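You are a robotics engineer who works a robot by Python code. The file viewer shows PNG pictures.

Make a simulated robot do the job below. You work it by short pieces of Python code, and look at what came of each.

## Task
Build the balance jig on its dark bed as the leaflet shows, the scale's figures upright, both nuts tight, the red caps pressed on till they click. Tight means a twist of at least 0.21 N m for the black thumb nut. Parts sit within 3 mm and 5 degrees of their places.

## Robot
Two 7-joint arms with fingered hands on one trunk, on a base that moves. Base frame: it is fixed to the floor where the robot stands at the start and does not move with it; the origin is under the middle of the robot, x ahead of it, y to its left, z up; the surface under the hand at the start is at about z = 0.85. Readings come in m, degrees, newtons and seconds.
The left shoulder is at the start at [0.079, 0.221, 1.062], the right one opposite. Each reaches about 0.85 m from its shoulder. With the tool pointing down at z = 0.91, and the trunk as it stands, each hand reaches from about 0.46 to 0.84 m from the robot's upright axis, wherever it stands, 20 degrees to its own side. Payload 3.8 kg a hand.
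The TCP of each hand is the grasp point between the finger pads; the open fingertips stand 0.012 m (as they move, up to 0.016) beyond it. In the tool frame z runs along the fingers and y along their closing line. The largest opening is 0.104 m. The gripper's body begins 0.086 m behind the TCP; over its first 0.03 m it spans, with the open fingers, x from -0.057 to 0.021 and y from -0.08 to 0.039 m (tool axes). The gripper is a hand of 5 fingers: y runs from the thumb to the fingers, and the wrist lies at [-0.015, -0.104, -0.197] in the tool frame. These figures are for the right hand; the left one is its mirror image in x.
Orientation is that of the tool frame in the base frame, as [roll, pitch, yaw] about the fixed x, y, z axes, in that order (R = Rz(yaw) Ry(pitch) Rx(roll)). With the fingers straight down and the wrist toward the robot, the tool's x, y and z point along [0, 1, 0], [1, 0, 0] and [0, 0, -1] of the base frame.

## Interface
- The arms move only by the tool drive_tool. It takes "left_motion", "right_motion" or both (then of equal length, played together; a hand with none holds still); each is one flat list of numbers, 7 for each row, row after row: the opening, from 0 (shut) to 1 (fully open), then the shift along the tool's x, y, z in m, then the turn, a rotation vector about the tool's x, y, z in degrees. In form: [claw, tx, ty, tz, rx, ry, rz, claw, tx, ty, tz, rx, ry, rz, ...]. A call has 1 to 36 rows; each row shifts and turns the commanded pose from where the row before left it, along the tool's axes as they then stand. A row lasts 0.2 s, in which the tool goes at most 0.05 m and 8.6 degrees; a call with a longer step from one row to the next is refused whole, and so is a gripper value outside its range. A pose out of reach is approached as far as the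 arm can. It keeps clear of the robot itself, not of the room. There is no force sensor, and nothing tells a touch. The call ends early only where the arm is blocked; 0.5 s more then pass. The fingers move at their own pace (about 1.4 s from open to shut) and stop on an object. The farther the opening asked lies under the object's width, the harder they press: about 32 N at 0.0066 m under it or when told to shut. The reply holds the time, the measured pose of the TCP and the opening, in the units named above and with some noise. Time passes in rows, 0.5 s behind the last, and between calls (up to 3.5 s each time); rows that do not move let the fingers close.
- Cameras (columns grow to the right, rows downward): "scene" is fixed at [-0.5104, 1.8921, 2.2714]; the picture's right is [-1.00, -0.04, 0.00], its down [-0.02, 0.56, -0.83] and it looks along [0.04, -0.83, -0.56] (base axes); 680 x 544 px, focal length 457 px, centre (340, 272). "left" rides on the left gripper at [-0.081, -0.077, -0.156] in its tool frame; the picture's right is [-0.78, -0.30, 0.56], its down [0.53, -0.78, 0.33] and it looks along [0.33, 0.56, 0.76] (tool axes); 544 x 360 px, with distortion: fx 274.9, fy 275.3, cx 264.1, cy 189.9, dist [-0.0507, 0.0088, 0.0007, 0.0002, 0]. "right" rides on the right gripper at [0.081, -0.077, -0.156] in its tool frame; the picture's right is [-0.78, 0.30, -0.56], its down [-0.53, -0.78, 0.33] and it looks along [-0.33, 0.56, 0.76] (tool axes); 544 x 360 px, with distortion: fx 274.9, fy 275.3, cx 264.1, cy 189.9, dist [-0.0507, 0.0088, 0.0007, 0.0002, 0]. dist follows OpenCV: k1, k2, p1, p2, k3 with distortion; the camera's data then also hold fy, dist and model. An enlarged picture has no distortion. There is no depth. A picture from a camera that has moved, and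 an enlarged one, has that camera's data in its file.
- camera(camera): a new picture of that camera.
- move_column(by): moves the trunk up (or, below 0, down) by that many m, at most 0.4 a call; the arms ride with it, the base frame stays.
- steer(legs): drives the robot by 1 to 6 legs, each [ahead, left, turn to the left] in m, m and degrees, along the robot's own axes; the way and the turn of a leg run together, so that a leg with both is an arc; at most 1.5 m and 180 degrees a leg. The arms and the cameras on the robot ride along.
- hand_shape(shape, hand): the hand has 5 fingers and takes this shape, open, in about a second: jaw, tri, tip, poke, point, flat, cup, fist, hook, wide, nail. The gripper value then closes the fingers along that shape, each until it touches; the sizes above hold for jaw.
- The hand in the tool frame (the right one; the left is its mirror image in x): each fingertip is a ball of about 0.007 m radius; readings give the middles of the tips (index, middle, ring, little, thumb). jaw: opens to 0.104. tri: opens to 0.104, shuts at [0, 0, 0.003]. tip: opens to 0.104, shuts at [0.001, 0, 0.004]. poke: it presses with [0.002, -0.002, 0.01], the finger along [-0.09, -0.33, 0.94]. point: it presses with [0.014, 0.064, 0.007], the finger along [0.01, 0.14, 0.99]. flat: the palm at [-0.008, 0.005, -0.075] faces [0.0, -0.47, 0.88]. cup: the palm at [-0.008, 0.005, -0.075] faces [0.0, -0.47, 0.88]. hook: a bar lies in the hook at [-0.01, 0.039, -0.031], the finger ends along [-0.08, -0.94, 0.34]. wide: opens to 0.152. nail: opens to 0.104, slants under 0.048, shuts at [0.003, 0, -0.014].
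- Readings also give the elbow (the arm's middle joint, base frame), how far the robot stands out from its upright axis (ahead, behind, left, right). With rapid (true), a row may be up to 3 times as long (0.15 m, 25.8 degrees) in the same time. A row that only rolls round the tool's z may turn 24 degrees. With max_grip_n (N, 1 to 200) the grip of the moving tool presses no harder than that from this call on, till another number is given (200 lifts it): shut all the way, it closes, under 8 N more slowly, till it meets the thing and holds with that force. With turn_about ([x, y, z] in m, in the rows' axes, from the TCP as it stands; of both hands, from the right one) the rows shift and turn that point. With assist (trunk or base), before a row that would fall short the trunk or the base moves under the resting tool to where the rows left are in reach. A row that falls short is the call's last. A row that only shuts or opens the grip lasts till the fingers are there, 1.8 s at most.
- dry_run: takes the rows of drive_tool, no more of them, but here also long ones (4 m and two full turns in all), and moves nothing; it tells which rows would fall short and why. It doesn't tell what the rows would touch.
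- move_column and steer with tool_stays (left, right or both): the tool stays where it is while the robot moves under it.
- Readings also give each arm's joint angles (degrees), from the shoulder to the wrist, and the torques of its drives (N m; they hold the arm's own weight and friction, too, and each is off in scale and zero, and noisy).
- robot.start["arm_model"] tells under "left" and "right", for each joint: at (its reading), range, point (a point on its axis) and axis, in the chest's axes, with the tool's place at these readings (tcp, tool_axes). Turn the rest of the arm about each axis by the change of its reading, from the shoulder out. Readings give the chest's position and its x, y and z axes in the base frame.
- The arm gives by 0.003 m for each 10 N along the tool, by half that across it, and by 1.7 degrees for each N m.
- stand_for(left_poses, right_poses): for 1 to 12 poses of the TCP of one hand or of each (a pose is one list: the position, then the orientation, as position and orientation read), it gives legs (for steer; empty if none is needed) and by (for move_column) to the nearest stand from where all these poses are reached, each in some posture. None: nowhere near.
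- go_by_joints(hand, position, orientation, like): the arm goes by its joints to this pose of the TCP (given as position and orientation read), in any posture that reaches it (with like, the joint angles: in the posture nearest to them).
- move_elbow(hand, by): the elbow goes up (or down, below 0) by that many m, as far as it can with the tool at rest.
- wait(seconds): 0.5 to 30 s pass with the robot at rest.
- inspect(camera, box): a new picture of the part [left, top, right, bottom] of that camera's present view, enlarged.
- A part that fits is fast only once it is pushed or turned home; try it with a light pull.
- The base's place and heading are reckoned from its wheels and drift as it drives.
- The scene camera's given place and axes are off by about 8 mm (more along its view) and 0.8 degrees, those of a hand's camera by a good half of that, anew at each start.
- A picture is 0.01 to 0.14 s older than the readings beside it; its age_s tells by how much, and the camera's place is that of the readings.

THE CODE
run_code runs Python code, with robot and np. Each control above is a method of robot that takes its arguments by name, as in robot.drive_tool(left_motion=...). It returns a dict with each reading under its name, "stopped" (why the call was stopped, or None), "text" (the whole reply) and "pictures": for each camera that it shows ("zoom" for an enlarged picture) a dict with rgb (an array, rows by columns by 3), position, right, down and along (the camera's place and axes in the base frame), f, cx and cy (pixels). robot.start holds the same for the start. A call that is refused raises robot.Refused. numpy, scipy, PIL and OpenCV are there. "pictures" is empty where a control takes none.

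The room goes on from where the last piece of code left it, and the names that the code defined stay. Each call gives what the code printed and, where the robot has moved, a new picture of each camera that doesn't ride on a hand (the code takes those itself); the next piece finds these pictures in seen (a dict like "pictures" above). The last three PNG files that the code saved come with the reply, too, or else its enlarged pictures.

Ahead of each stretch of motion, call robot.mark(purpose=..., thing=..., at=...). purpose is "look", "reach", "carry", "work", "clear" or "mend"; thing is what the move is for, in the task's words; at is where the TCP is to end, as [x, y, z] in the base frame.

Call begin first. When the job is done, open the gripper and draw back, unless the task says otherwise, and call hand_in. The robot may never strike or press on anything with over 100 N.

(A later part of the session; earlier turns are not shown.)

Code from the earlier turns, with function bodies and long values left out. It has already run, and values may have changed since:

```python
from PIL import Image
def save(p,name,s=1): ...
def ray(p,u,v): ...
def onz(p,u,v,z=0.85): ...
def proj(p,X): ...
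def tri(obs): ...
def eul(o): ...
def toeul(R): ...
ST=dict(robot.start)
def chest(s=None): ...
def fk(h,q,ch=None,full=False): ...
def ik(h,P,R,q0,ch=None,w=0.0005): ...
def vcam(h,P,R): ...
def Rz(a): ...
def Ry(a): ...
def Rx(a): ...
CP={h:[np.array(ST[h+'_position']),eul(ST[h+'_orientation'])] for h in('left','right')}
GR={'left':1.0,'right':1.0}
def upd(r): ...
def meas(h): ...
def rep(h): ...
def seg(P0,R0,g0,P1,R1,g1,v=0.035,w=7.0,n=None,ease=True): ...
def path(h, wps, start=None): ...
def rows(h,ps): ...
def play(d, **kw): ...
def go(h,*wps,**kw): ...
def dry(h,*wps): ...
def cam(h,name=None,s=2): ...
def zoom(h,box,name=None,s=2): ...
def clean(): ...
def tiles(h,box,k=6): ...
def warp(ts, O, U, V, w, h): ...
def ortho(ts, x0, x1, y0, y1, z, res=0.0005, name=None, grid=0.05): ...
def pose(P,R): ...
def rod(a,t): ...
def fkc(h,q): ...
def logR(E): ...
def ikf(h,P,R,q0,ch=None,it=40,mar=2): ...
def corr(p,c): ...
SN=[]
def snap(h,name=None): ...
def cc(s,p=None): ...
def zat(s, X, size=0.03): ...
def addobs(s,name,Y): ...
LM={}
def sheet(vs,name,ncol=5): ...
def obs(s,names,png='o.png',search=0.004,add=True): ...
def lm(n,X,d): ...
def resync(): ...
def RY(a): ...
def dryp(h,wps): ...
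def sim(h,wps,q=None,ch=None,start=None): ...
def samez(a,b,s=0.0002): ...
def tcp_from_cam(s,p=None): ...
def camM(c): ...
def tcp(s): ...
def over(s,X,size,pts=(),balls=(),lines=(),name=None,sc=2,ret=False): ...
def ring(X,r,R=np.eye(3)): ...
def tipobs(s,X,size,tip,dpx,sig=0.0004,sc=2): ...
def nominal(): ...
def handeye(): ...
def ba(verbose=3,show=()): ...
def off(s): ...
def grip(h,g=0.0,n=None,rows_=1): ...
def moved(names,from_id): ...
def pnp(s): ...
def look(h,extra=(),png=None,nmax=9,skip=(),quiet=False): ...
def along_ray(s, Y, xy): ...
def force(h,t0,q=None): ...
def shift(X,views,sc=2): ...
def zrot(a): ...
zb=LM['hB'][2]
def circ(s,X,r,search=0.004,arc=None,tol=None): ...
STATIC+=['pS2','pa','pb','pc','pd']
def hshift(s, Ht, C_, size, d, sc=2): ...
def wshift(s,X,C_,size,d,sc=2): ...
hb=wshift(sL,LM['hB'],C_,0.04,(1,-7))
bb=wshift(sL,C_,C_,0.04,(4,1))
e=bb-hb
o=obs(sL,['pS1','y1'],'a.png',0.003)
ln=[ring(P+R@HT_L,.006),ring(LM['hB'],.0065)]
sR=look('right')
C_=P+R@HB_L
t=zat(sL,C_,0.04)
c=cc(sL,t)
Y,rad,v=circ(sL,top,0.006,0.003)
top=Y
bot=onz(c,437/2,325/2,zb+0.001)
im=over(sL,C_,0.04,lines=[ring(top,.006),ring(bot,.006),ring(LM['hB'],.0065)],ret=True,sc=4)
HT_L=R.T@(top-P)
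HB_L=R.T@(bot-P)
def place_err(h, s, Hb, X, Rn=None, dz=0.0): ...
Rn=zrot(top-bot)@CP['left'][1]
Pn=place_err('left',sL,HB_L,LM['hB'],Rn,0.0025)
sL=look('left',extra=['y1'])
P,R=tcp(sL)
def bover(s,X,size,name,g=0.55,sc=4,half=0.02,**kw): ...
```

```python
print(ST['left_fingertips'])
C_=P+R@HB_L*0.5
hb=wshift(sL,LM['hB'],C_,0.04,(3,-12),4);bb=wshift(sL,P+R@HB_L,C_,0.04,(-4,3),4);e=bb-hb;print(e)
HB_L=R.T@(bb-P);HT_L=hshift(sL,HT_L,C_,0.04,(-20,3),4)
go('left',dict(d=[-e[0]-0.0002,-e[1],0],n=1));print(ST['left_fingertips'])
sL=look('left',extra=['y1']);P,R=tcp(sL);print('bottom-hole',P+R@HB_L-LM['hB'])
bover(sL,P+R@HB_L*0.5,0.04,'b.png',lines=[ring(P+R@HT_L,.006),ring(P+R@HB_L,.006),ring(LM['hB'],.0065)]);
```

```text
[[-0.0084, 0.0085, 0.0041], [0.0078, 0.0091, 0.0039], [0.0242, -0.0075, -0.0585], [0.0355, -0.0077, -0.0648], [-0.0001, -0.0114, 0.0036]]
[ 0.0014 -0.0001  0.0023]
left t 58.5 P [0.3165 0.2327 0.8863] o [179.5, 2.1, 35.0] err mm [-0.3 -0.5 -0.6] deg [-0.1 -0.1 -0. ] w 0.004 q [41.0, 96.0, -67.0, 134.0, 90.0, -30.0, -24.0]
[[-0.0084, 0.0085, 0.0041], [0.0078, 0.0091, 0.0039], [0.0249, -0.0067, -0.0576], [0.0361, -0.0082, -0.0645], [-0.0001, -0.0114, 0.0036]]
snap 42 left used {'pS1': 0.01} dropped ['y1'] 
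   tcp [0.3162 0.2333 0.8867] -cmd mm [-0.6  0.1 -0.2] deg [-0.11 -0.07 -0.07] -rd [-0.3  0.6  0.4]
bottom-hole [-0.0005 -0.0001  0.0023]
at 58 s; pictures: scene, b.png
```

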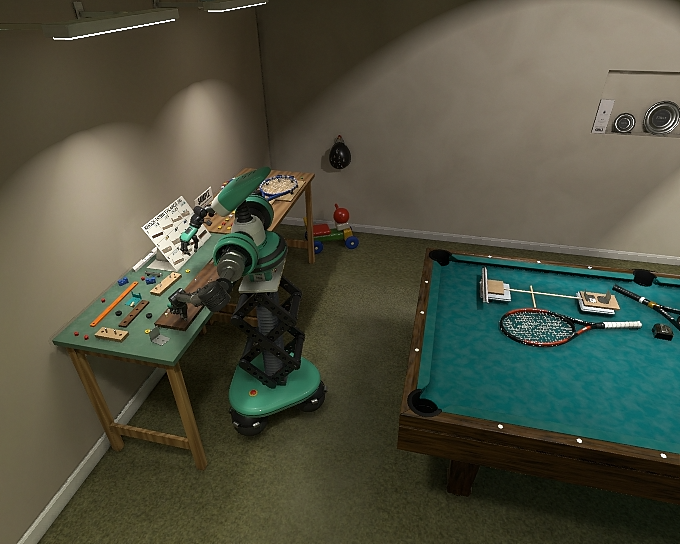

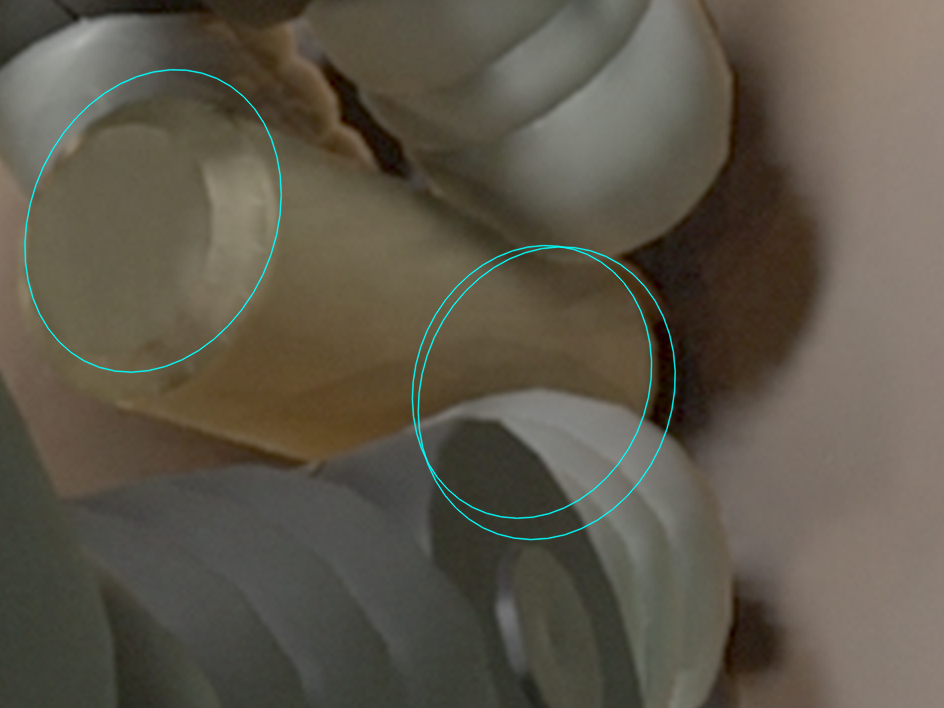

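```python
go('left',dict(d=[0.0001,0,-0.0045],n=2),dict(n=1),dict(g=0.125,n=2),dict(n=2));print(ST['left_fingertips'])
sL=look('left',extra=['y1']);P,R=tcp(sL)
bover(sL,LM['hB']+[0,0,0.012],0.04,'b.png',lines=[ring(LM['hB']+[0,0,.0165],.006),ring(LM['hB'],.0065)]);
```

```text
left t 60.6 P [0.3157 0.2327 0.8846] o [179.4, 2.1, 35.0] err mm [-1.2 -0.5  2.2] deg [-0.2 -0.1 -0. ] w 0.0143 q [41.0, 96.0, -67.0, 134.0, 89.0, -30.0, -23.0]
[[-0.0091, 0.0127, 0.0043], [0.0093, 0.0145, 0.0047], [0.0249, -0.0067, -0.0576], [0.0366, -0.008, -0.0632], [-0.0003, -0.016, 0.0028]]
snap 43 left used {'y1': 0.11, 'pS1': 0.11} dropped [] 
   tcp [0.3156 0.2325 0.8848] -cmd mm [-1.2 -0.7  2.4] deg [-0.05 -0.26 -0.19] -rd [-0.1 -0.2  0.2]
at 61 s; pictures: scene, b.png
```

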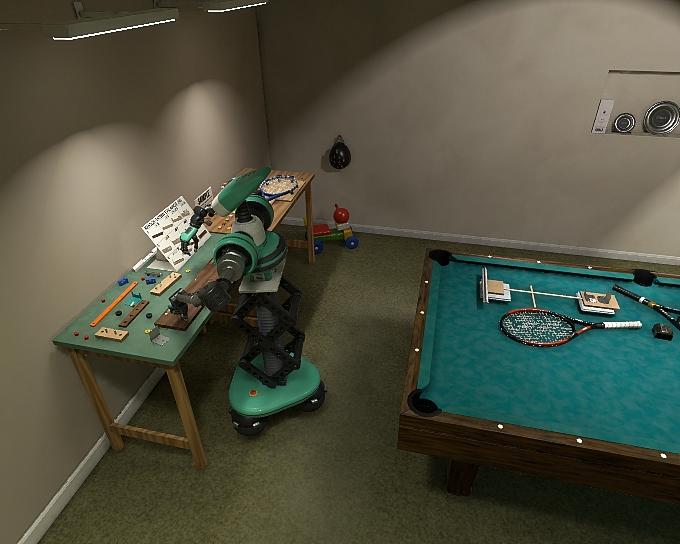

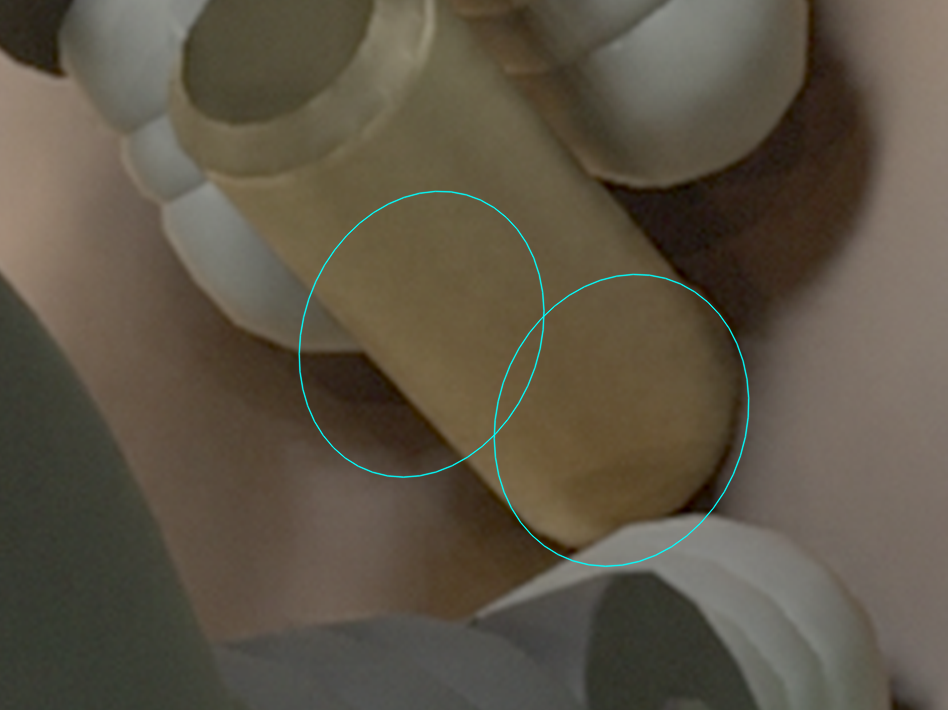

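```python
print(R.T@(LM['hB']-P))
h_=R.T@(LM['hB']-P);d=R@[h_[0]-0.0002,h_[1]-0.0046,0]
go('left',dict(d=[d[0]*.5,d[1]*.5,0.005],n=2),dict(d=[d[0]*.5,d[1]*.5,0.006],n=3));print(ST['left_fingertips'])
sL=look('left',extra=['y1']);P,R=tcp(sL);print(R.T@(LM['hB']-P))
bover(sL,LM['hB']+[0,0,0.016],0.04,'b.png',half=0.025,sc=3,lines=[ring(LM['hB']+[0,0,.0165],.006),ring(LM['hB'],.0065)]);
```

```text
[0.0035 0.0017 0.0136]
left t 62.1 P [0.3161 0.2364 0.8934] o [179.6, 2.1, 34.9] err mm [-1.8 -1.   0. ] deg [-0.  -0.  -0.1] w 0.0135 q [42.0, 97.0, -66.0, 134.0, 92.0, -31.0, -25.0]
[[-0.009, 0.0144, 0.0045], [0.0093, 0.0145, 0.0047], [0.0254, -0.0069, -0.0561], [0.0375, -0.0091, -0.0617], [0.0001, -0.0154, 0.0032]]
snap 44 left used {'pS1': 0.01} dropped ['y1'] 
   tcp [0.3161 0.2367 0.8938] -cmd mm [-1.8 -0.7  0.4] deg [-0.04 -0.05 -0.12] -rd [0.  0.3 0.4]
[0.001  0.0048 0.0227]
at 62 s; pictures: scene, b.png
```

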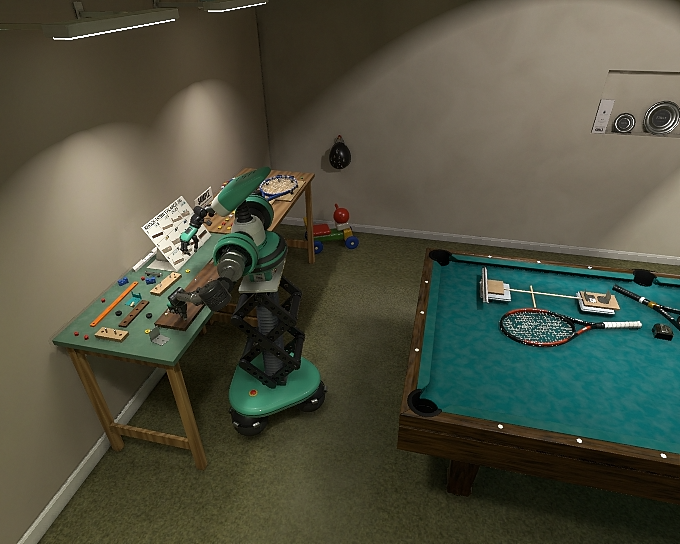

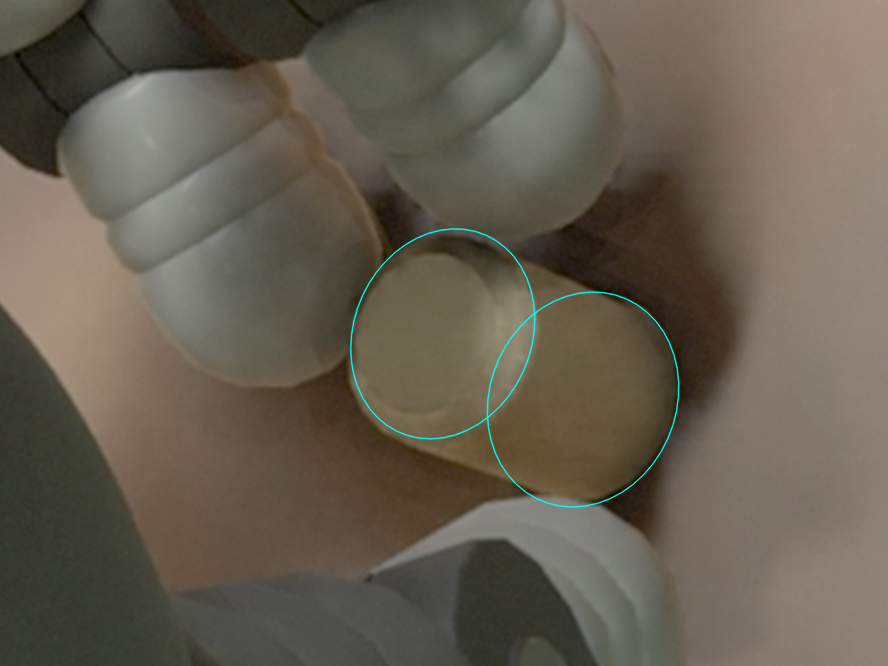

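```python
sR=look('right',skip=['te2'],quiet=True)
E0=onz(cc(SN[12]),647/2,193/2,0.858);E1=onz(cc(SN[12]),640/2,243/2,0.858);print(E0,E1)
M_=(E0+E1)/2
def cyl(A,B_,r,c):
    a=(B_-A)/np.linalg.norm(B_-A);Q=zrot(a).T;v=(A+B_)/2-c['position'];n=np.cross(a,v);n/=np.linalg.norm(n)
    return [ring(A,r,Q),ring(B_,r,Q),np.array([A+n*r,B_+n*r]),np.array([A-n*r,B_-n*r])]
bover(sR,M_,0.05,'a.png',g=1,sc=4,half=0.035,lines=cyl(E0,E1,.006,cc(sR)))
save(zoom('scene',[120,285,150,309]),'b.png',1)
for th in(35,45,55):
    t=np.radians(th);zB=np.array([0,np.sin(t),-np.cos(t)]);yB=np.array([1.,0,0]);RB_=np.stack([np.cross(yB,zB),yB,zB],1);RA_=np.stack([zB,yB,np.cross(zB,yB)],1)
    H_=np.array([0.52,0.02,1.0])
    wl=[([0.45,0.2,0.97],RY(-20)),([0.63,0.115,0.92],RY(-5)),([0.63,0.115,0.86],RY(-5)),([0.63,0.115,0.92],RY(-5)),(H_,RA_)];dryp('left',wl);sim('left',wl)
    wr=[(H_-0.05*zB,RB_),(H_,RB_)];dryp('right',wr);sim('right',wr)
```

```text
[0.6346 0.0944 0.858 ] [0.6311 0.1246 0.858 ]
left every row is in reach
left 
[0.45 0.2  0.97] q [54.0, 71.0, -55.0, 127.0, 57.0, -63.0, 36.0] err 0.0001 worst 0.0002 elbow [0.13 0.49 1.15]
[0.63  0.115 0.92 ] q [64.0, 30.0, -62.0, 81.0, 39.0, -67.0, 42.0] err 0.0001 worst 0.0001 elbow [0.27 0.34 1.09]
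[0.63  0.115 0.86 ] q [60.0, 28.0, -65.0, 76.0, 35.0, -60.0, 42.0] err 0.0000 worst 0.0000 elbow [0.26 0.33 1.07]
[0.63  0.115 0.92 ] q [64.0, 30.0, -62.0, 81.0, 39.0, -67.0, 42.0] err 0.0000 worst 0.0000 elbow [0.27 0.34 1.09]
[0.52 0.02 1.  ] q [38.0, 43.0, -43.0, 111.0, 56.0, -41.0, 66.0] err 0.0000 worst 0.0000 elbow [0.18 0.41 1.04]
right every row is in reach
right 
[ 0.52   -0.0087  1.041 ] q [52.0, 36.0, -45.0, 113.0, 47.0, -69.0, 69.0] err 0.0000 worst 0.0000 elbow [ 0.23 -0.37  1.06]
[0.52 0.02 1.  ] q [49.0, 32.0, -50.0, 110.0, 40.0, -66.0, 71.0] err 0.0000 worst 0.0000 elbow [ 0.23 -0.36  1.05]
left every row is in reach
left 
[0.45 0.2  0.97] q [54.0, 71.0, -55.0, 127.0, 57.0, -63.0, 36.0] err 0.0001 worst 0.0002 elbow [0.13 0.49 1.15]
[0.63  0.115 0.92 ] q [64.0, 30.0, -62.0, 81.0, 39.0, -67.0, 42.0] err 0.0001 worst 0.0001 elbow [0.27 0.34 1.09]
[0.63  0.115 0.86 ] q [60.0, 28.0, -65.0, 76.0, 35.0, -60.0, 42.0] err 0.0000 worst 0.0000 elbow [0.26 0.33 1.07]
[0.63  0.115 0.92 ] q [64.0, 30.0, -62.0, 81.0, 39.0, -67.0, 42.0] err 0.0000 worst 0.0000 elbow [0.27 0.34 1.09]
[0.52 0.02 1.  ] q [44.0, 42.0, -46.0, 112.0, 50.0, -51.0, 68.0] err 0.0000 worst 0.0001 elbow [0.19 0.4  1.05]
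right every row is in reach
right 
[ 0.52   -0.0154  1.0354] q [46.0, 40.0, -42.0, 113.0, 51.0, -57.0, 69.0] err 0.0000 worst 0.0000 elbow [ 0.21 -0.39  1.05]
[0.52 0.02 1.  ] q [44.0, 35.0, -47.0, 110.0, 44.0, -55.0, 71.0] err 0.0000 worst 0.0000 elbow [ 0.21 -0.37  1.03]
left every row is in reach
left 
[0.45 0.2  0.97] q [54.0, 71.0, -55.0, 127.0, 57.0, -63.0, 36.0] err 0.0001 worst 0.0002 elbow [0.13 0.49 1.15]
[0.63  0.115 0.92 ] q [64.0, 30.0, -62.0, 81.0, 39.0, -67.0, 42.0] err 0.0001 worst 0.0001 elbow [0.27 0.34 1.09]
[0.63  0.115 0.86 ] q [60.0, 28.0, -65.0, 76.0, 35.0, -60.0, 42.0] err 0.0000 worst 0.0000 elbow [0.26 0.33 1.07]
[0.63  0.115 0.92 ] q [64.0, 30.0, -62.0, 81.0, 39.0, -67.0, 42.0] err 0.0000 worst 0.0000 elbow [0.27 0.34 1.09]
[0.52 0.02 1.  ] q [50.0, 40.0, -49.0, 112.0, 46.0, -62.0, 69.0] err 0.0000 worst 0.0001 elbow [0.22 0.39 1.06]
right every row is in reach
right 
[ 0.52   -0.021   1.0287] q [40.0, 43.0, -40.0, 113.0, 57.0, -45.0, 67.0] err 0.0001 worst 0.0001 elbow [ 0.18 -0.41  1.04]
[0.52 0.02 1.  ] q [39.0, 36.0, -44.0, 110.0, 49.0, -44.0, 70.0] err 0.0000 worst 0.0000 elbow [ 0.19 -0.38  1.02]
at 62 s; pictures: scene, a.png, b.png
```

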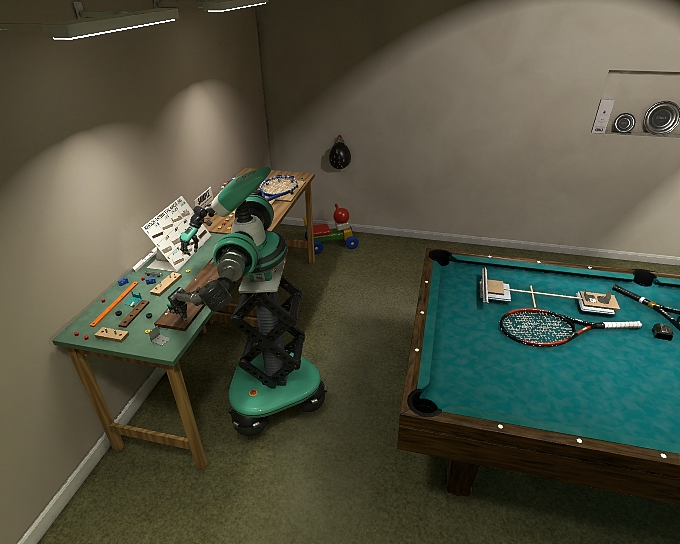

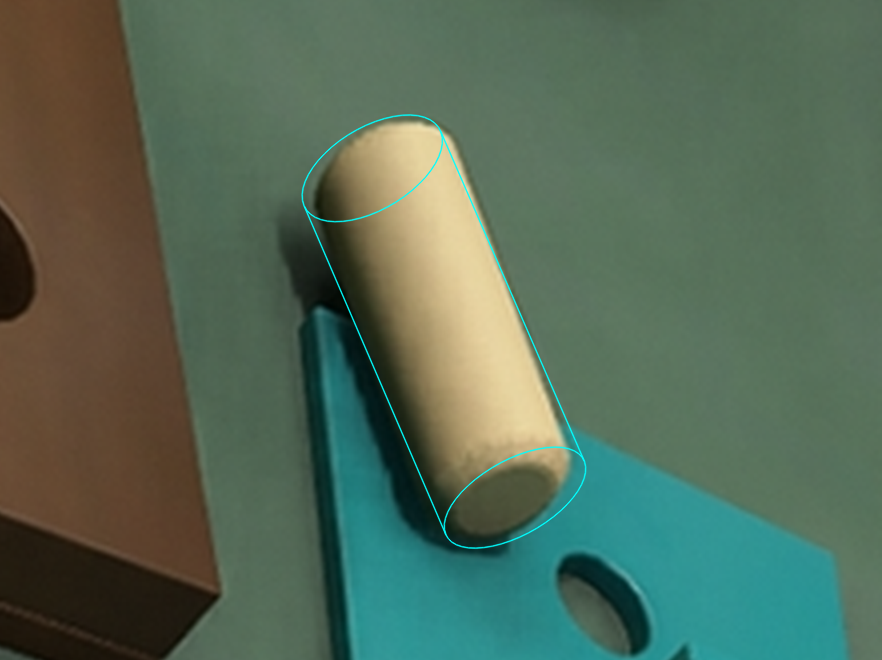

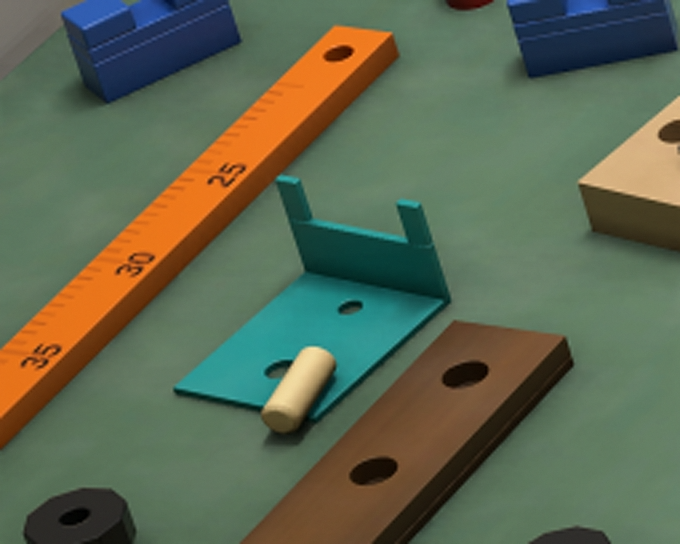

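```python
E0=np.array([0.6340,0.0955,0.858]);E1=np.array([0.6318,0.1237,0.858]);ax=(E1-E0)/np.linalg.norm(E1-E0);psi=np.degrees(np.arctan2(-ax[0],ax[1]));print(psi)
G=E1-ax*0.0045
robot.mark(purpose='mend',thing='fallen dowel',at=[G[0],G[1],0.852])
go('left',dict(d=[0,0,0.025],g=0.25,n=2),dict(P=[0.45,0.19,0.96],R=RY(-25),n=5))
def shape(h,sh):
    upd(robot.hand_shape(shape=sh,hand=h));GR[h]=1.0;print(ST[h+'_fingertips'],ST[h+'_width'])
shape('left','nail')
go('left',dict(P=[G[0]+0.001,G[1],0.89],R=RY(psi),g=0.23,n=7));print(ST['left_fingertips'])
sL=look('left',skip=['te2']);sR=look('right',skip=['te2'],quiet=True);P,R=tcp(sL);tp=np.array(ST['left_fingertips'])
save(sL['p'],'l.png',2)
over(sL,P+[0,0,-0.01],0.06,balls=[(P+R@t,.007) for t in tp[[0,4]]],lines=cyl(E0,E1,.006,cc(sL)),name='b.png')
over(sR,P+[0,0,0.0],0.08,balls=[(P+R@t,.007) for t in tp[[0,4]]],lines=cyl(E0,E1,.006,cc(sR)),name='c.png')
```

```text
4.460848258516517
left t 64.0 P [0.4513 0.1897 0.9608] o [179.9, -0.1, 65.2] err mm [ 1.3 -0.3  0.8] deg [ 0.  -0.1  0.2] w 0.0255 q [56.0, 70.0, -59.0, 126.0, 58.0, -60.0, 32.0]
[[-0.0008, 0.0575, 0.0024], [0.0093, -0.0042, -0.0438], [0.0254, -0.0069, -0.0561], [0.0375, -0.0091, -0.0617], [-0.0001, -0.0584, 0.0024]] 0.0917
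left t 66.9 P [0.6305 0.119  0.8921] o [-179.9, 0.0, 94.6] err mm [-2.7 -0.2  2.1] deg [-0.   0.1  0.1] w 0.0275 q [63.0, 28.0, -65.0, 78.0, 33.0, -69.0, 53.0]
[[-0.0018, 0.0196, -0.0142], [0.009, -0.004, -0.0471], [0.0254, -0.0069, -0.0561], [0.0375, -0.0091, -0.0617], [-0.0019, -0.0219, -0.0147]]
snap 46 left used {'sc2': 0.03, 'c2': 0.05} dropped [] 
   tcp [0.6307 0.1166 0.8916] -cmd mm [-2.4 -2.6  1.6] deg [-0.06  0.12  0.01] -rd [ 0.2 -2.4 -0.5]
at 67 s; pictures: scene, l.png, b.png, c.png
```

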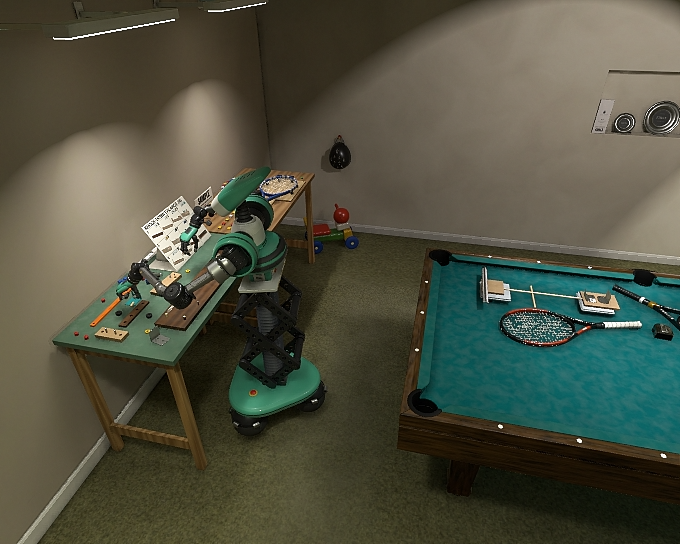

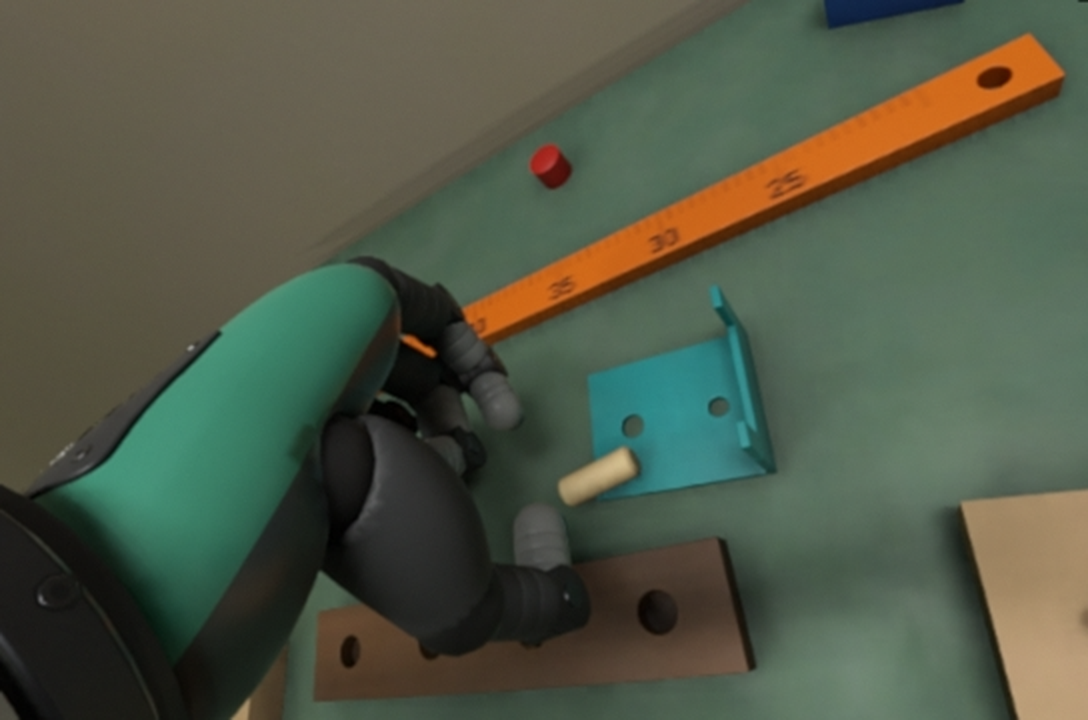

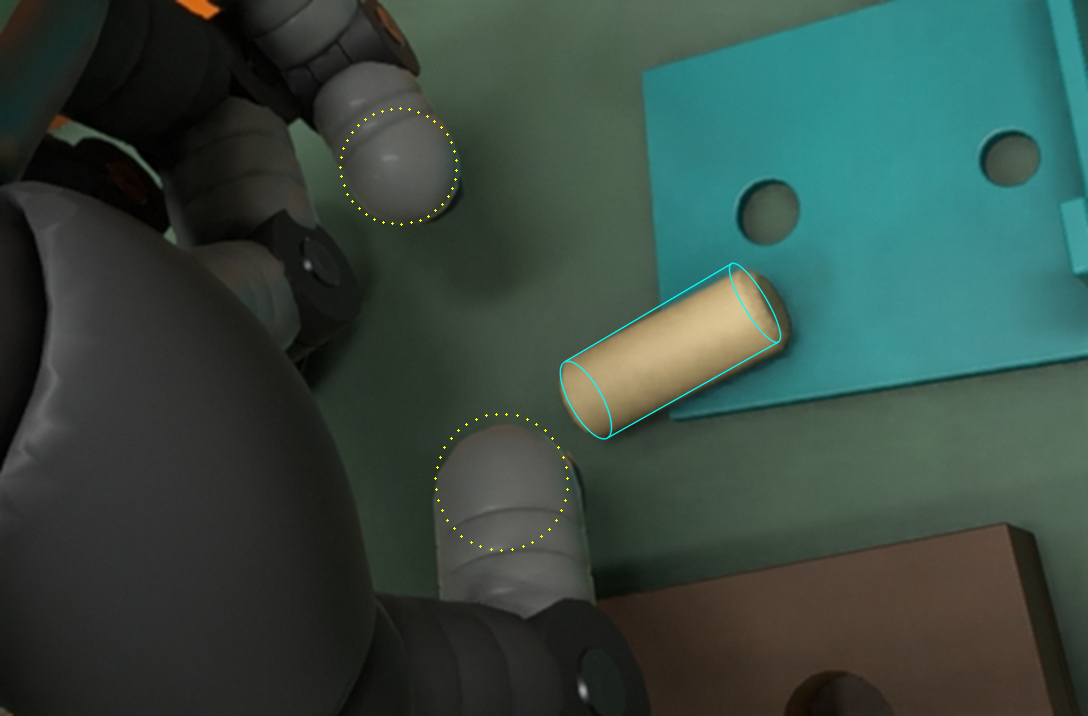

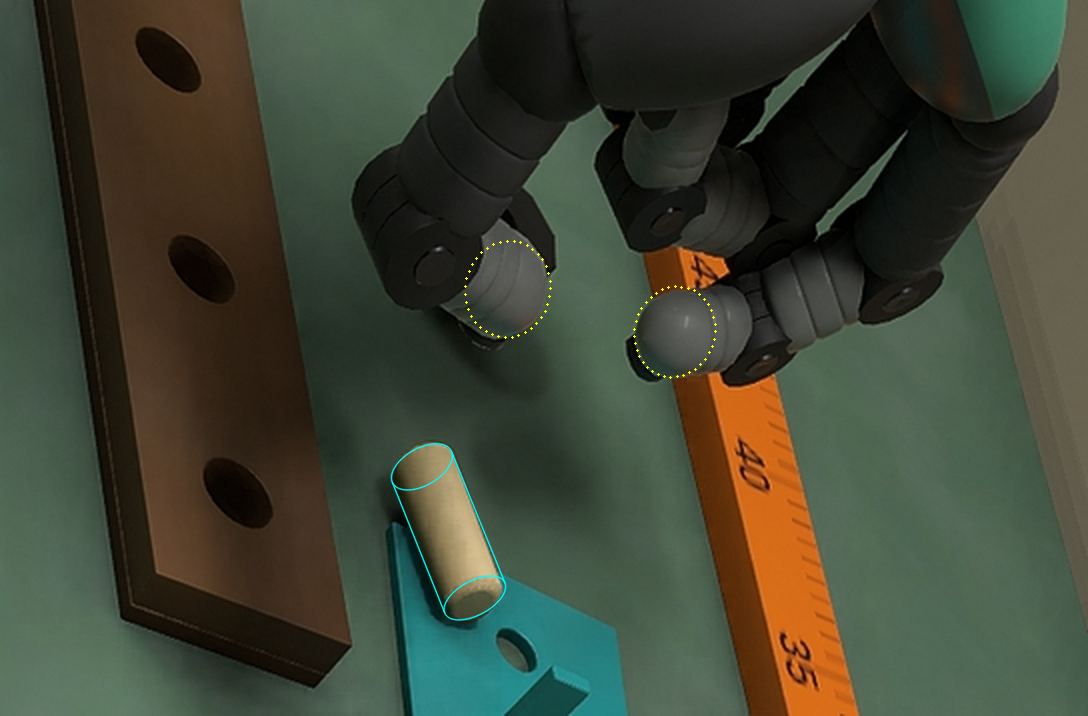

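```python
def px(s,C_,size,u,v,sc=2): return (cc(s,zat(s,C_,size)),(u+.5)/sc-.5,(v+.5)/sc-.5)
CL=P+[0,0,-0.01]
J,e=tri([px(sL,CL,0.06,600,683),px(sR,P,0.08,433,267)]);print('thumb joint disc',R.T@(J-P),e)
J,e=tri([px(sL,CL,0.06,1006,523),px(sR,P,0.08,351,644)]);print('rack corner',J,e);rk=J
print(onz(*px(sL,CL,0.06,620,596),rk[2]),onz(*px(sR,P,0.08,270,190),rk[2]))
J,e=tri([px(sL,CL,0.06,672,415),px(sR,P,0.08,394,523)]);print('teal corner',J,e)
J,e=tri([px(sL,CL,0.06,643,73),px(sR,P,0.08,614,629)]);print('teal corner',J,e)
J,e=tri([px(sL,CL,0.06,401,168),px(sR,P,0.08,676,332)]);print('index',R.T@(J-P),e)
J,e=tri([px(sL,CL,0.06,503,490),px(sR,P,0.08,505,290)]);print('thumb',R.T@(J-P),e)
```

```text
thumb joint disc [-0.008  -0.0462 -0.0204] [0.00014323830966754753, 0.00014323830966746996]
rack corner [0.5953 0.0755 0.8614] [0.00025426153836298216, 0.0002542615383630484]
[0.6043 0.1254 0.8614] [0.6125 0.1771 0.8614]
teal corner [0.6264 0.1146 0.8522] [0.0002544300090831185, 0.0002544300090831172]
teal corner [0.6775 0.1014 0.8522] [1.0014490120548463e-05, 1.001449012066509e-05]
index [-0.0026  0.0186 -0.015 ] [0.00015064006773166672, 0.00015064006773159158]
thumb [-0.002  -0.0228 -0.0148] [0.00025454134452725666, 0.0002545413445273194]
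at 67 s; pictures: none, as the robot has not moved
```

```python
E0=np.array([0.6340,0.0948,0.8582]);E1=np.array([0.6318,0.1235,0.8582]);ax=(E1-E0)/np.linalg.norm(E1-E0);G=E1-ax*0.0040
o_=off(sL);print(o_)
shape('left','tip')
RA0=RY(psi)@Rx(-7)
PG=np.array([-0.001,0,0.003])
go('left',dict(g=0.19,n=3),dict(P=G-RA0@PG+o_+[0,0,0.017],R=RA0,n=3));print(ST['left_fingertips'])
sL=look('left',extra=['te2']);sR=look('right',skip=['te2'],quiet=True);P,R=tcp(sL);tp=np.array(ST['left_fingertips'])
CL=P+[0,0,-0.01]
over(sL,CL,0.06,balls=[(P+R@tp[0],.007),(P+R@tp[4],.008)],lines=cyl(E0,E1,.006,cc(sL)),name='b.png')
over(sR,CL,0.06,balls=[(P+R@tp[0],.007),(P+R@tp[4],.008)],lines=cyl(E0,E1,.006,cc(sR)),name='c.png')
print(R.T@(G-P))
```

```text
[ 0.0024  0.0026 -0.0016]
[[0.0006, 0.0573, 0.0029], [0.009, -0.004, -0.0471], [0.0254, -0.0069, -0.0561], [0.0365, -0.0077, -0.0628], [-0.0022, -0.0588, 0.0023]] 0.0968
left t 72.1 P [0.6311 0.1214 0.8784] o [172.9, 0.1, 94.4] err mm [-3.  -1.7  1.8] deg [-0.1 -0.1 -0.1] w 0.0171 q [59.0, 30.0, -66.0, 82.0, 24.0, -64.0, 59.0]
[[-0.0002, 0.0172, 0.0051], [0.009, -0.004, -0.0471], [0.0246, -0.0075, -0.0557], [0.0365, -0.0077, -0.0628], [-0.0001, -0.0181, 0.0032]]
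snap 48 left used {'te2': 0.02, 'sc2': 0.04, 'c2': 0.05} dropped [] 
   tcp [0.6321 0.1225 0.878 ] -cmd mm [-2.  -0.6  1.4] deg [-0.22 -0.02 -0.01] -rd [ 1.   1.1 -0.4]
[-0.0029 -0.0027  0.0196]
at 72 s; pictures: scene, b.png, c.png
```

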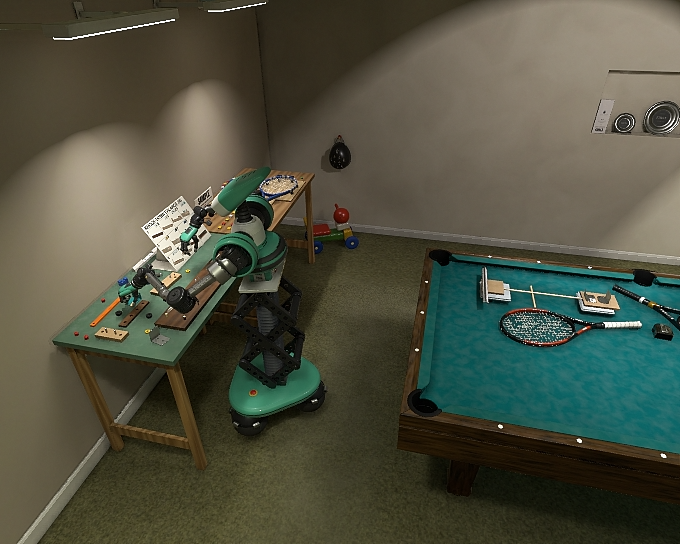

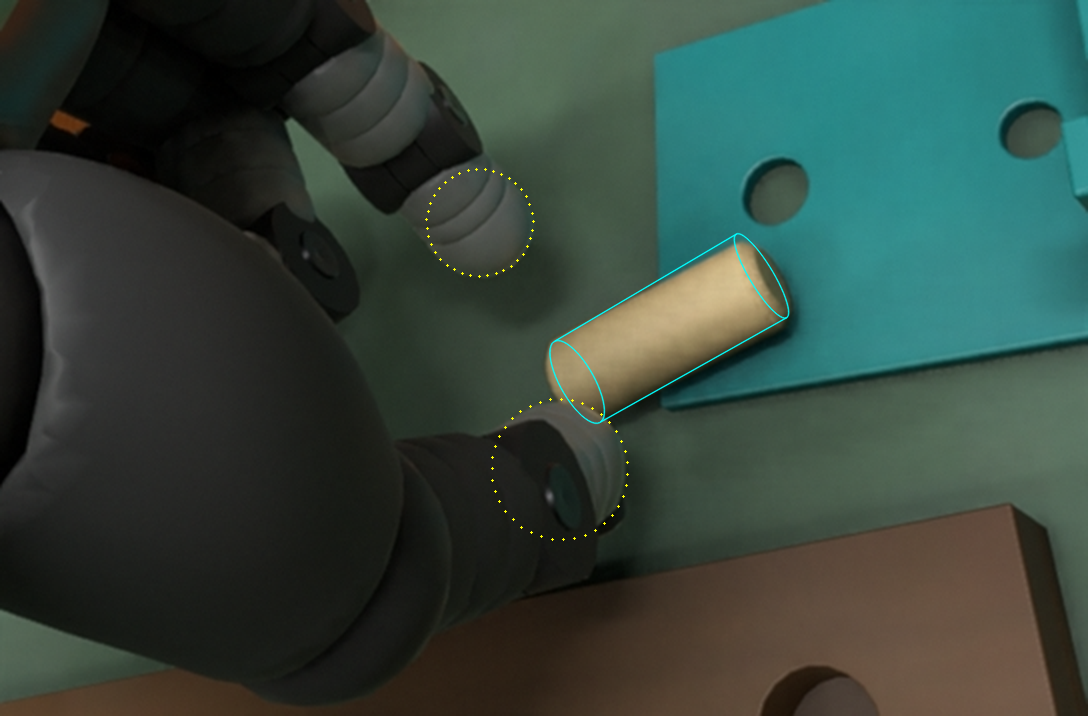

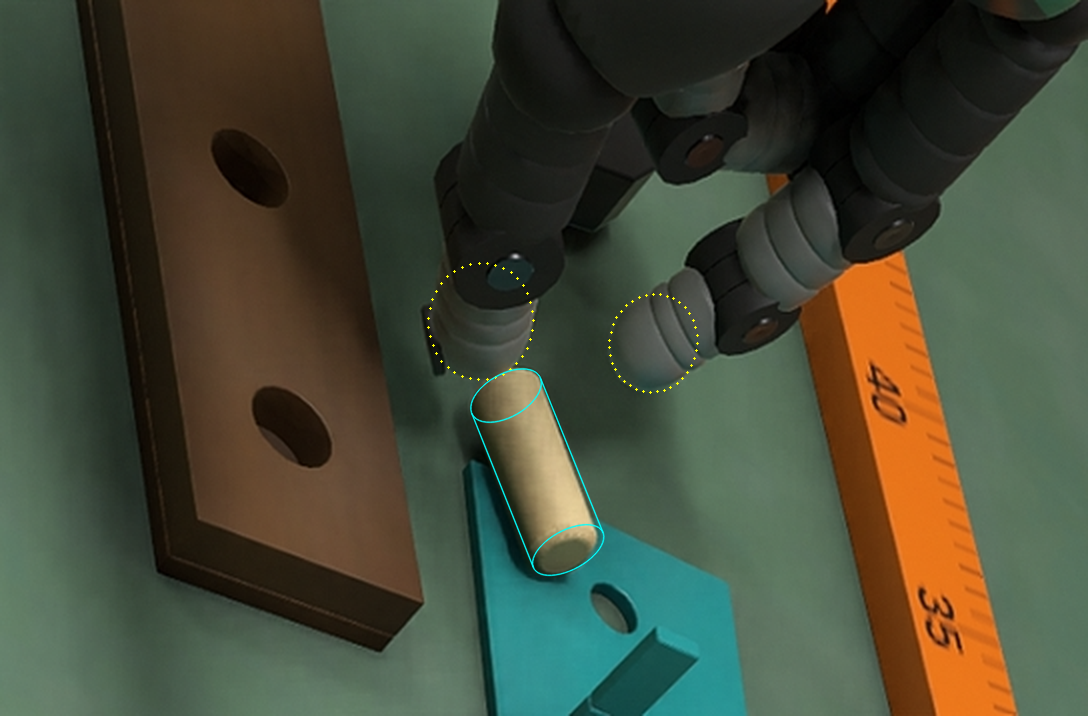

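```python
PG=np.array([0,-0.0003,0.0040])
Pn=place_err('left',sL,PG,G);print(Pn-CP['left'][0])
go('left',dict(P=Pn+[0,0,0.013],g=0.165,n=2),dict(P=Pn,n=3));print(ST['left_fingertips'])
sL=look('left',extra=['te2']);sR=look('right',skip=['te2'],quiet=True);P,R=tcp(sL);tp=np.array(ST['left_fingertips'])
a=bover(sL,G,0.05,None,g=0.8,sc=3,half=0.03,balls=[(P+R@tp[0],.007),(P+R@tp[4],.008)],lines=cyl(E0,E1,.006,cc(sL)));Image.fromarray(a).save('a.png')
a=bover(sR,G,0.05,None,g=0.8,sc=4,half=0.03,balls=[(P+R@tp[0],.007),(P+R@tp[4],.008)],lines=cyl(E0,E1,.006,cc(sR)));Image.fromarray(a).save('b.png')
print(R.T@(G-P))
```

```text
[-0.0002 -0.003  -0.0158]
left t 73.4 P [0.6315 0.1186 0.8656] o [173.1, 0.5, 94.4] err mm [-2.4 -1.5  4.8] deg [-0.5  0.1 -0.1] w 0.0152 q [58.0, 29.0, -66.0, 81.0, 23.0, -62.0, 59.0]
[[-0.0015, 0.0161, 0.0049], [0.009, -0.004, -0.0471], [0.0246, -0.0075, -0.0557], [0.0365, -0.0077, -0.0628], [-0.0005, -0.0171, 0.0029]]
snap 50 left used {'te2': 0.07, 'sc2': 0.03, 'c2': 0.04} dropped [] 
   tcp [0.6327 0.1189 0.8643] -cmd mm [-1.2 -1.3  3.4] deg [-0.41 -0.05 -0.02] -rd [ 1.2  0.3 -1.3]
[ 0.0007 -0.0013  0.006 ]
at 73 s; pictures: scene, a.png, b.png
```

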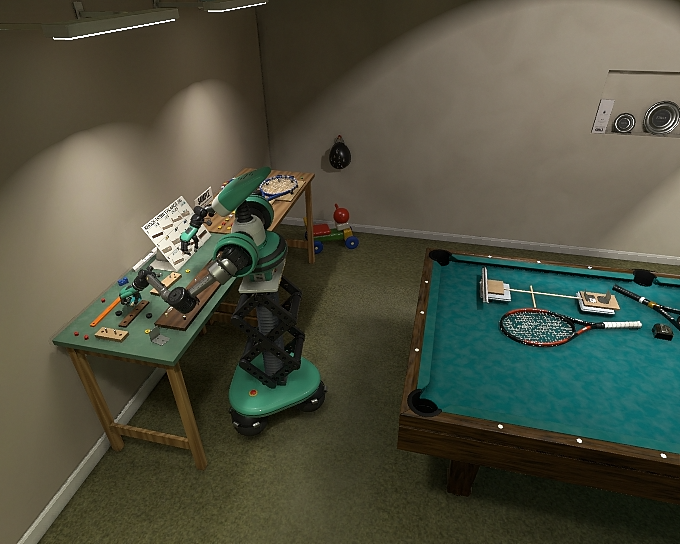

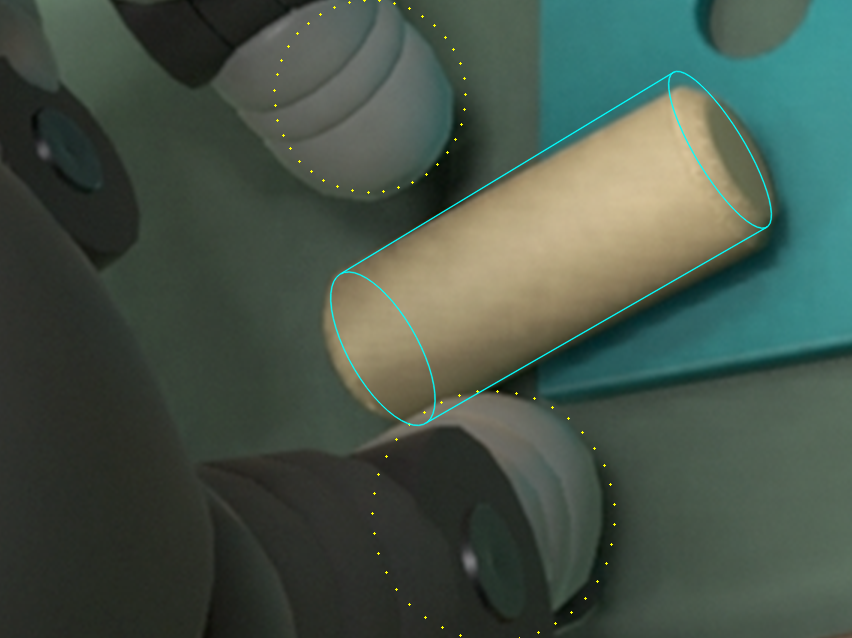

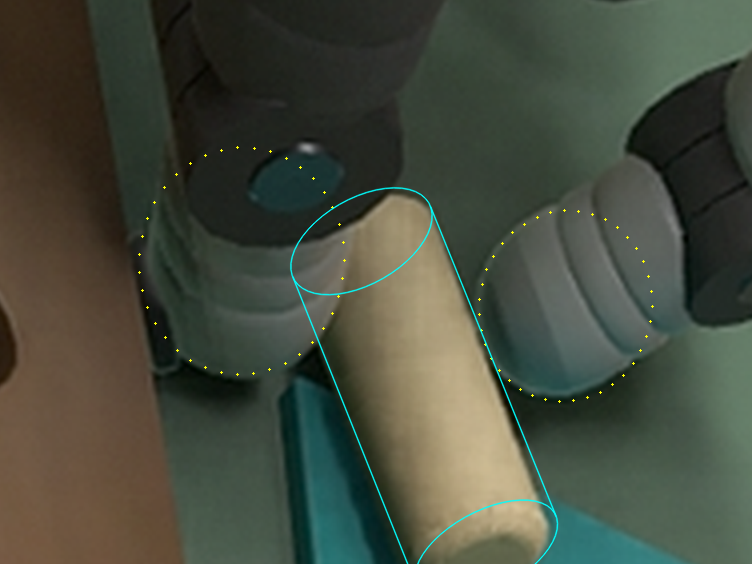

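```python
RA1=RY(psi)@Rx(-0.5)
Pn=place_err('left',sL,np.array([0.0004,-0.0004,0.0043]),G,RA1);Pn[2]=CP['left'][0][2]-0.0002;print(Pn-CP['left'][0])
go('left',dict(P=Pn+[0,0,0.001],R=RA1,n=2),dict(P=Pn,n=1),dict(g=0.075,n=3),dict(n=2),max_grip_n=5);print(ST['left_fingertips'])
sL=look('left',extra=['te2']);sR=look('right',skip=['te2'],quiet=True);P,R=tcp(sL);tp=np.array(ST['left_fingertips'])
a=bover(sL,G,0.05,None,g=0.8,sc=3,half=0.03,balls=[(P+R@tp[0],.007),(P+R@tp[4],.008)],lines=cyl(E0,E1,.006,cc(sL)));Image.fromarray(a).save('a.png')
a=bover(sR,G,0.05,None,g=0.8,sc=4,half=0.03,balls=[(P+R@tp[0],.007),(P+R@tp[4],.008)],lines=cyl(E0,E1,.006,cc(sR)));Image.fromarray(a).save('b.png')
print(R.T@(G-P))
```

```text
[-0.0002  0.0003 -0.0002]
left t 75.7 P [0.6332 0.12   0.8604] o [179.3, -0.3, 94.4] err mm [-0.5 -0.4 -0.2] deg [ 0.3 -0.2 -0.1] w 0.0164 q [62.0, 27.0, -67.0, 75.0, 31.0, -65.0, 54.0]
[[-0.0013, 0.0101, 0.0022], [0.0082, -0.0028, -0.0568], [0.0252, -0.0062, -0.0629], [0.0374, -0.0057, -0.0688], [0.0001, -0.0131, 0.0019]]
snap 52 left used {'te2': 0.01, 'c2': 0.0} dropped [] 
   tcp [0.6333 0.1195 0.8612] -cmd mm [-0.4 -0.9  0.6] deg [ 0.21 -0.16 -0.05] -rd [ 0.1 -0.5  0.8]
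[ 0.0001 -0.0012  0.003 ]
at 76 s; pictures: scene, a.png, b.png
```

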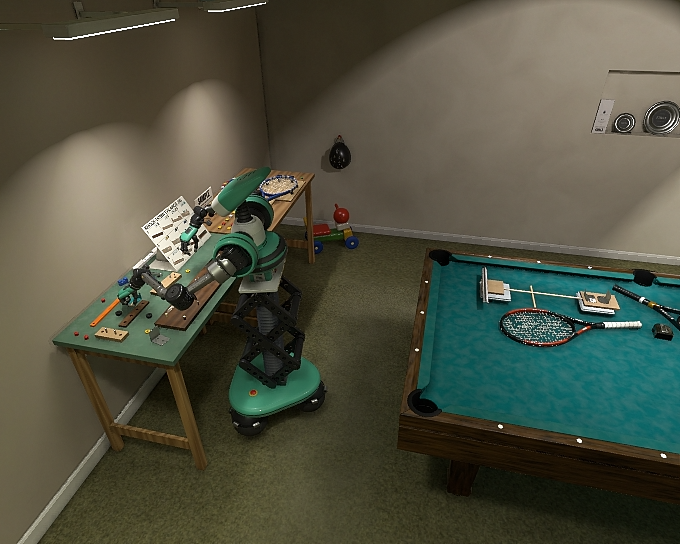

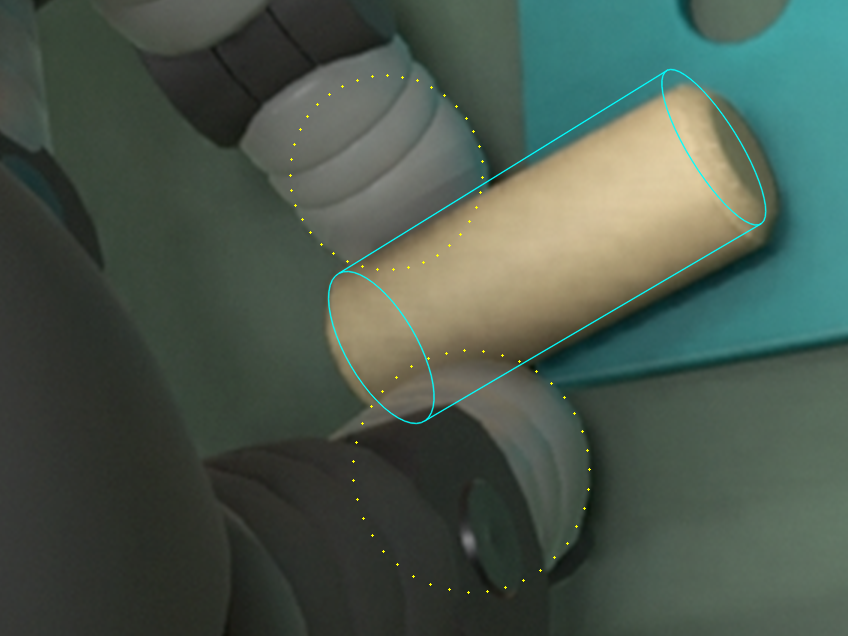

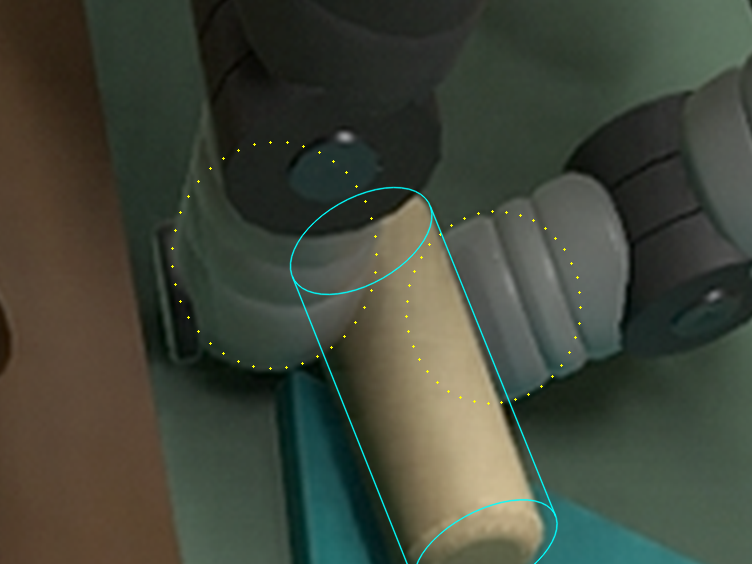

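```python
E0t=R.T@(E0-P)+[-0.0003,-0.0013,0];E1t=R.T@(E1-P)
go('left',dict(d=[0,0,0.024],v=0.008));print(ST['left_fingertips'])
sL=look('left',extra=['te2'],quiet=True);sR=look('right',skip=['te2'],quiet=True);P,R=tcp(sL);tp=np.array(ST['left_fingertips'])
Gc=P+R@[-0.008,0,0.003]
bover(sL,Gc,0.05,'a.png',g=0.8,sc=3,half=0.03,lines=cyl(P+R@E0t,P+R@E1t,.006,cc(sL)))
bover(sR,Gc,0.05,'b.png',g=0.8,sc=4,half=0.03,lines=cyl(P+R@E0t,P+R@E1t,.006,cc(sR)));print(E0t,E1t)
```

```text
left t 76.7 P [0.6337 0.1204 0.8841] o [179.3, -0.3, 94.4] err mm [ 0.  -0.  -0.5] deg [ 0.3 -0.2 -0.1] w 0.0164 q [63.0, 28.0, -66.0, 78.0, 32.0, -67.0, 54.0]
[[-0.0013, 0.0101, 0.0022], [0.0082, -0.0028, -0.0568], [0.0249, -0.0057, -0.0632], [0.0374, -0.0057, -0.0688], [0.0001, -0.0131, 0.0019]]
[-0.025  -0.0025  0.0029] [ 0.0041 -0.0012  0.003 ]
at 77 s; pictures: scene, a.png, b.png
```

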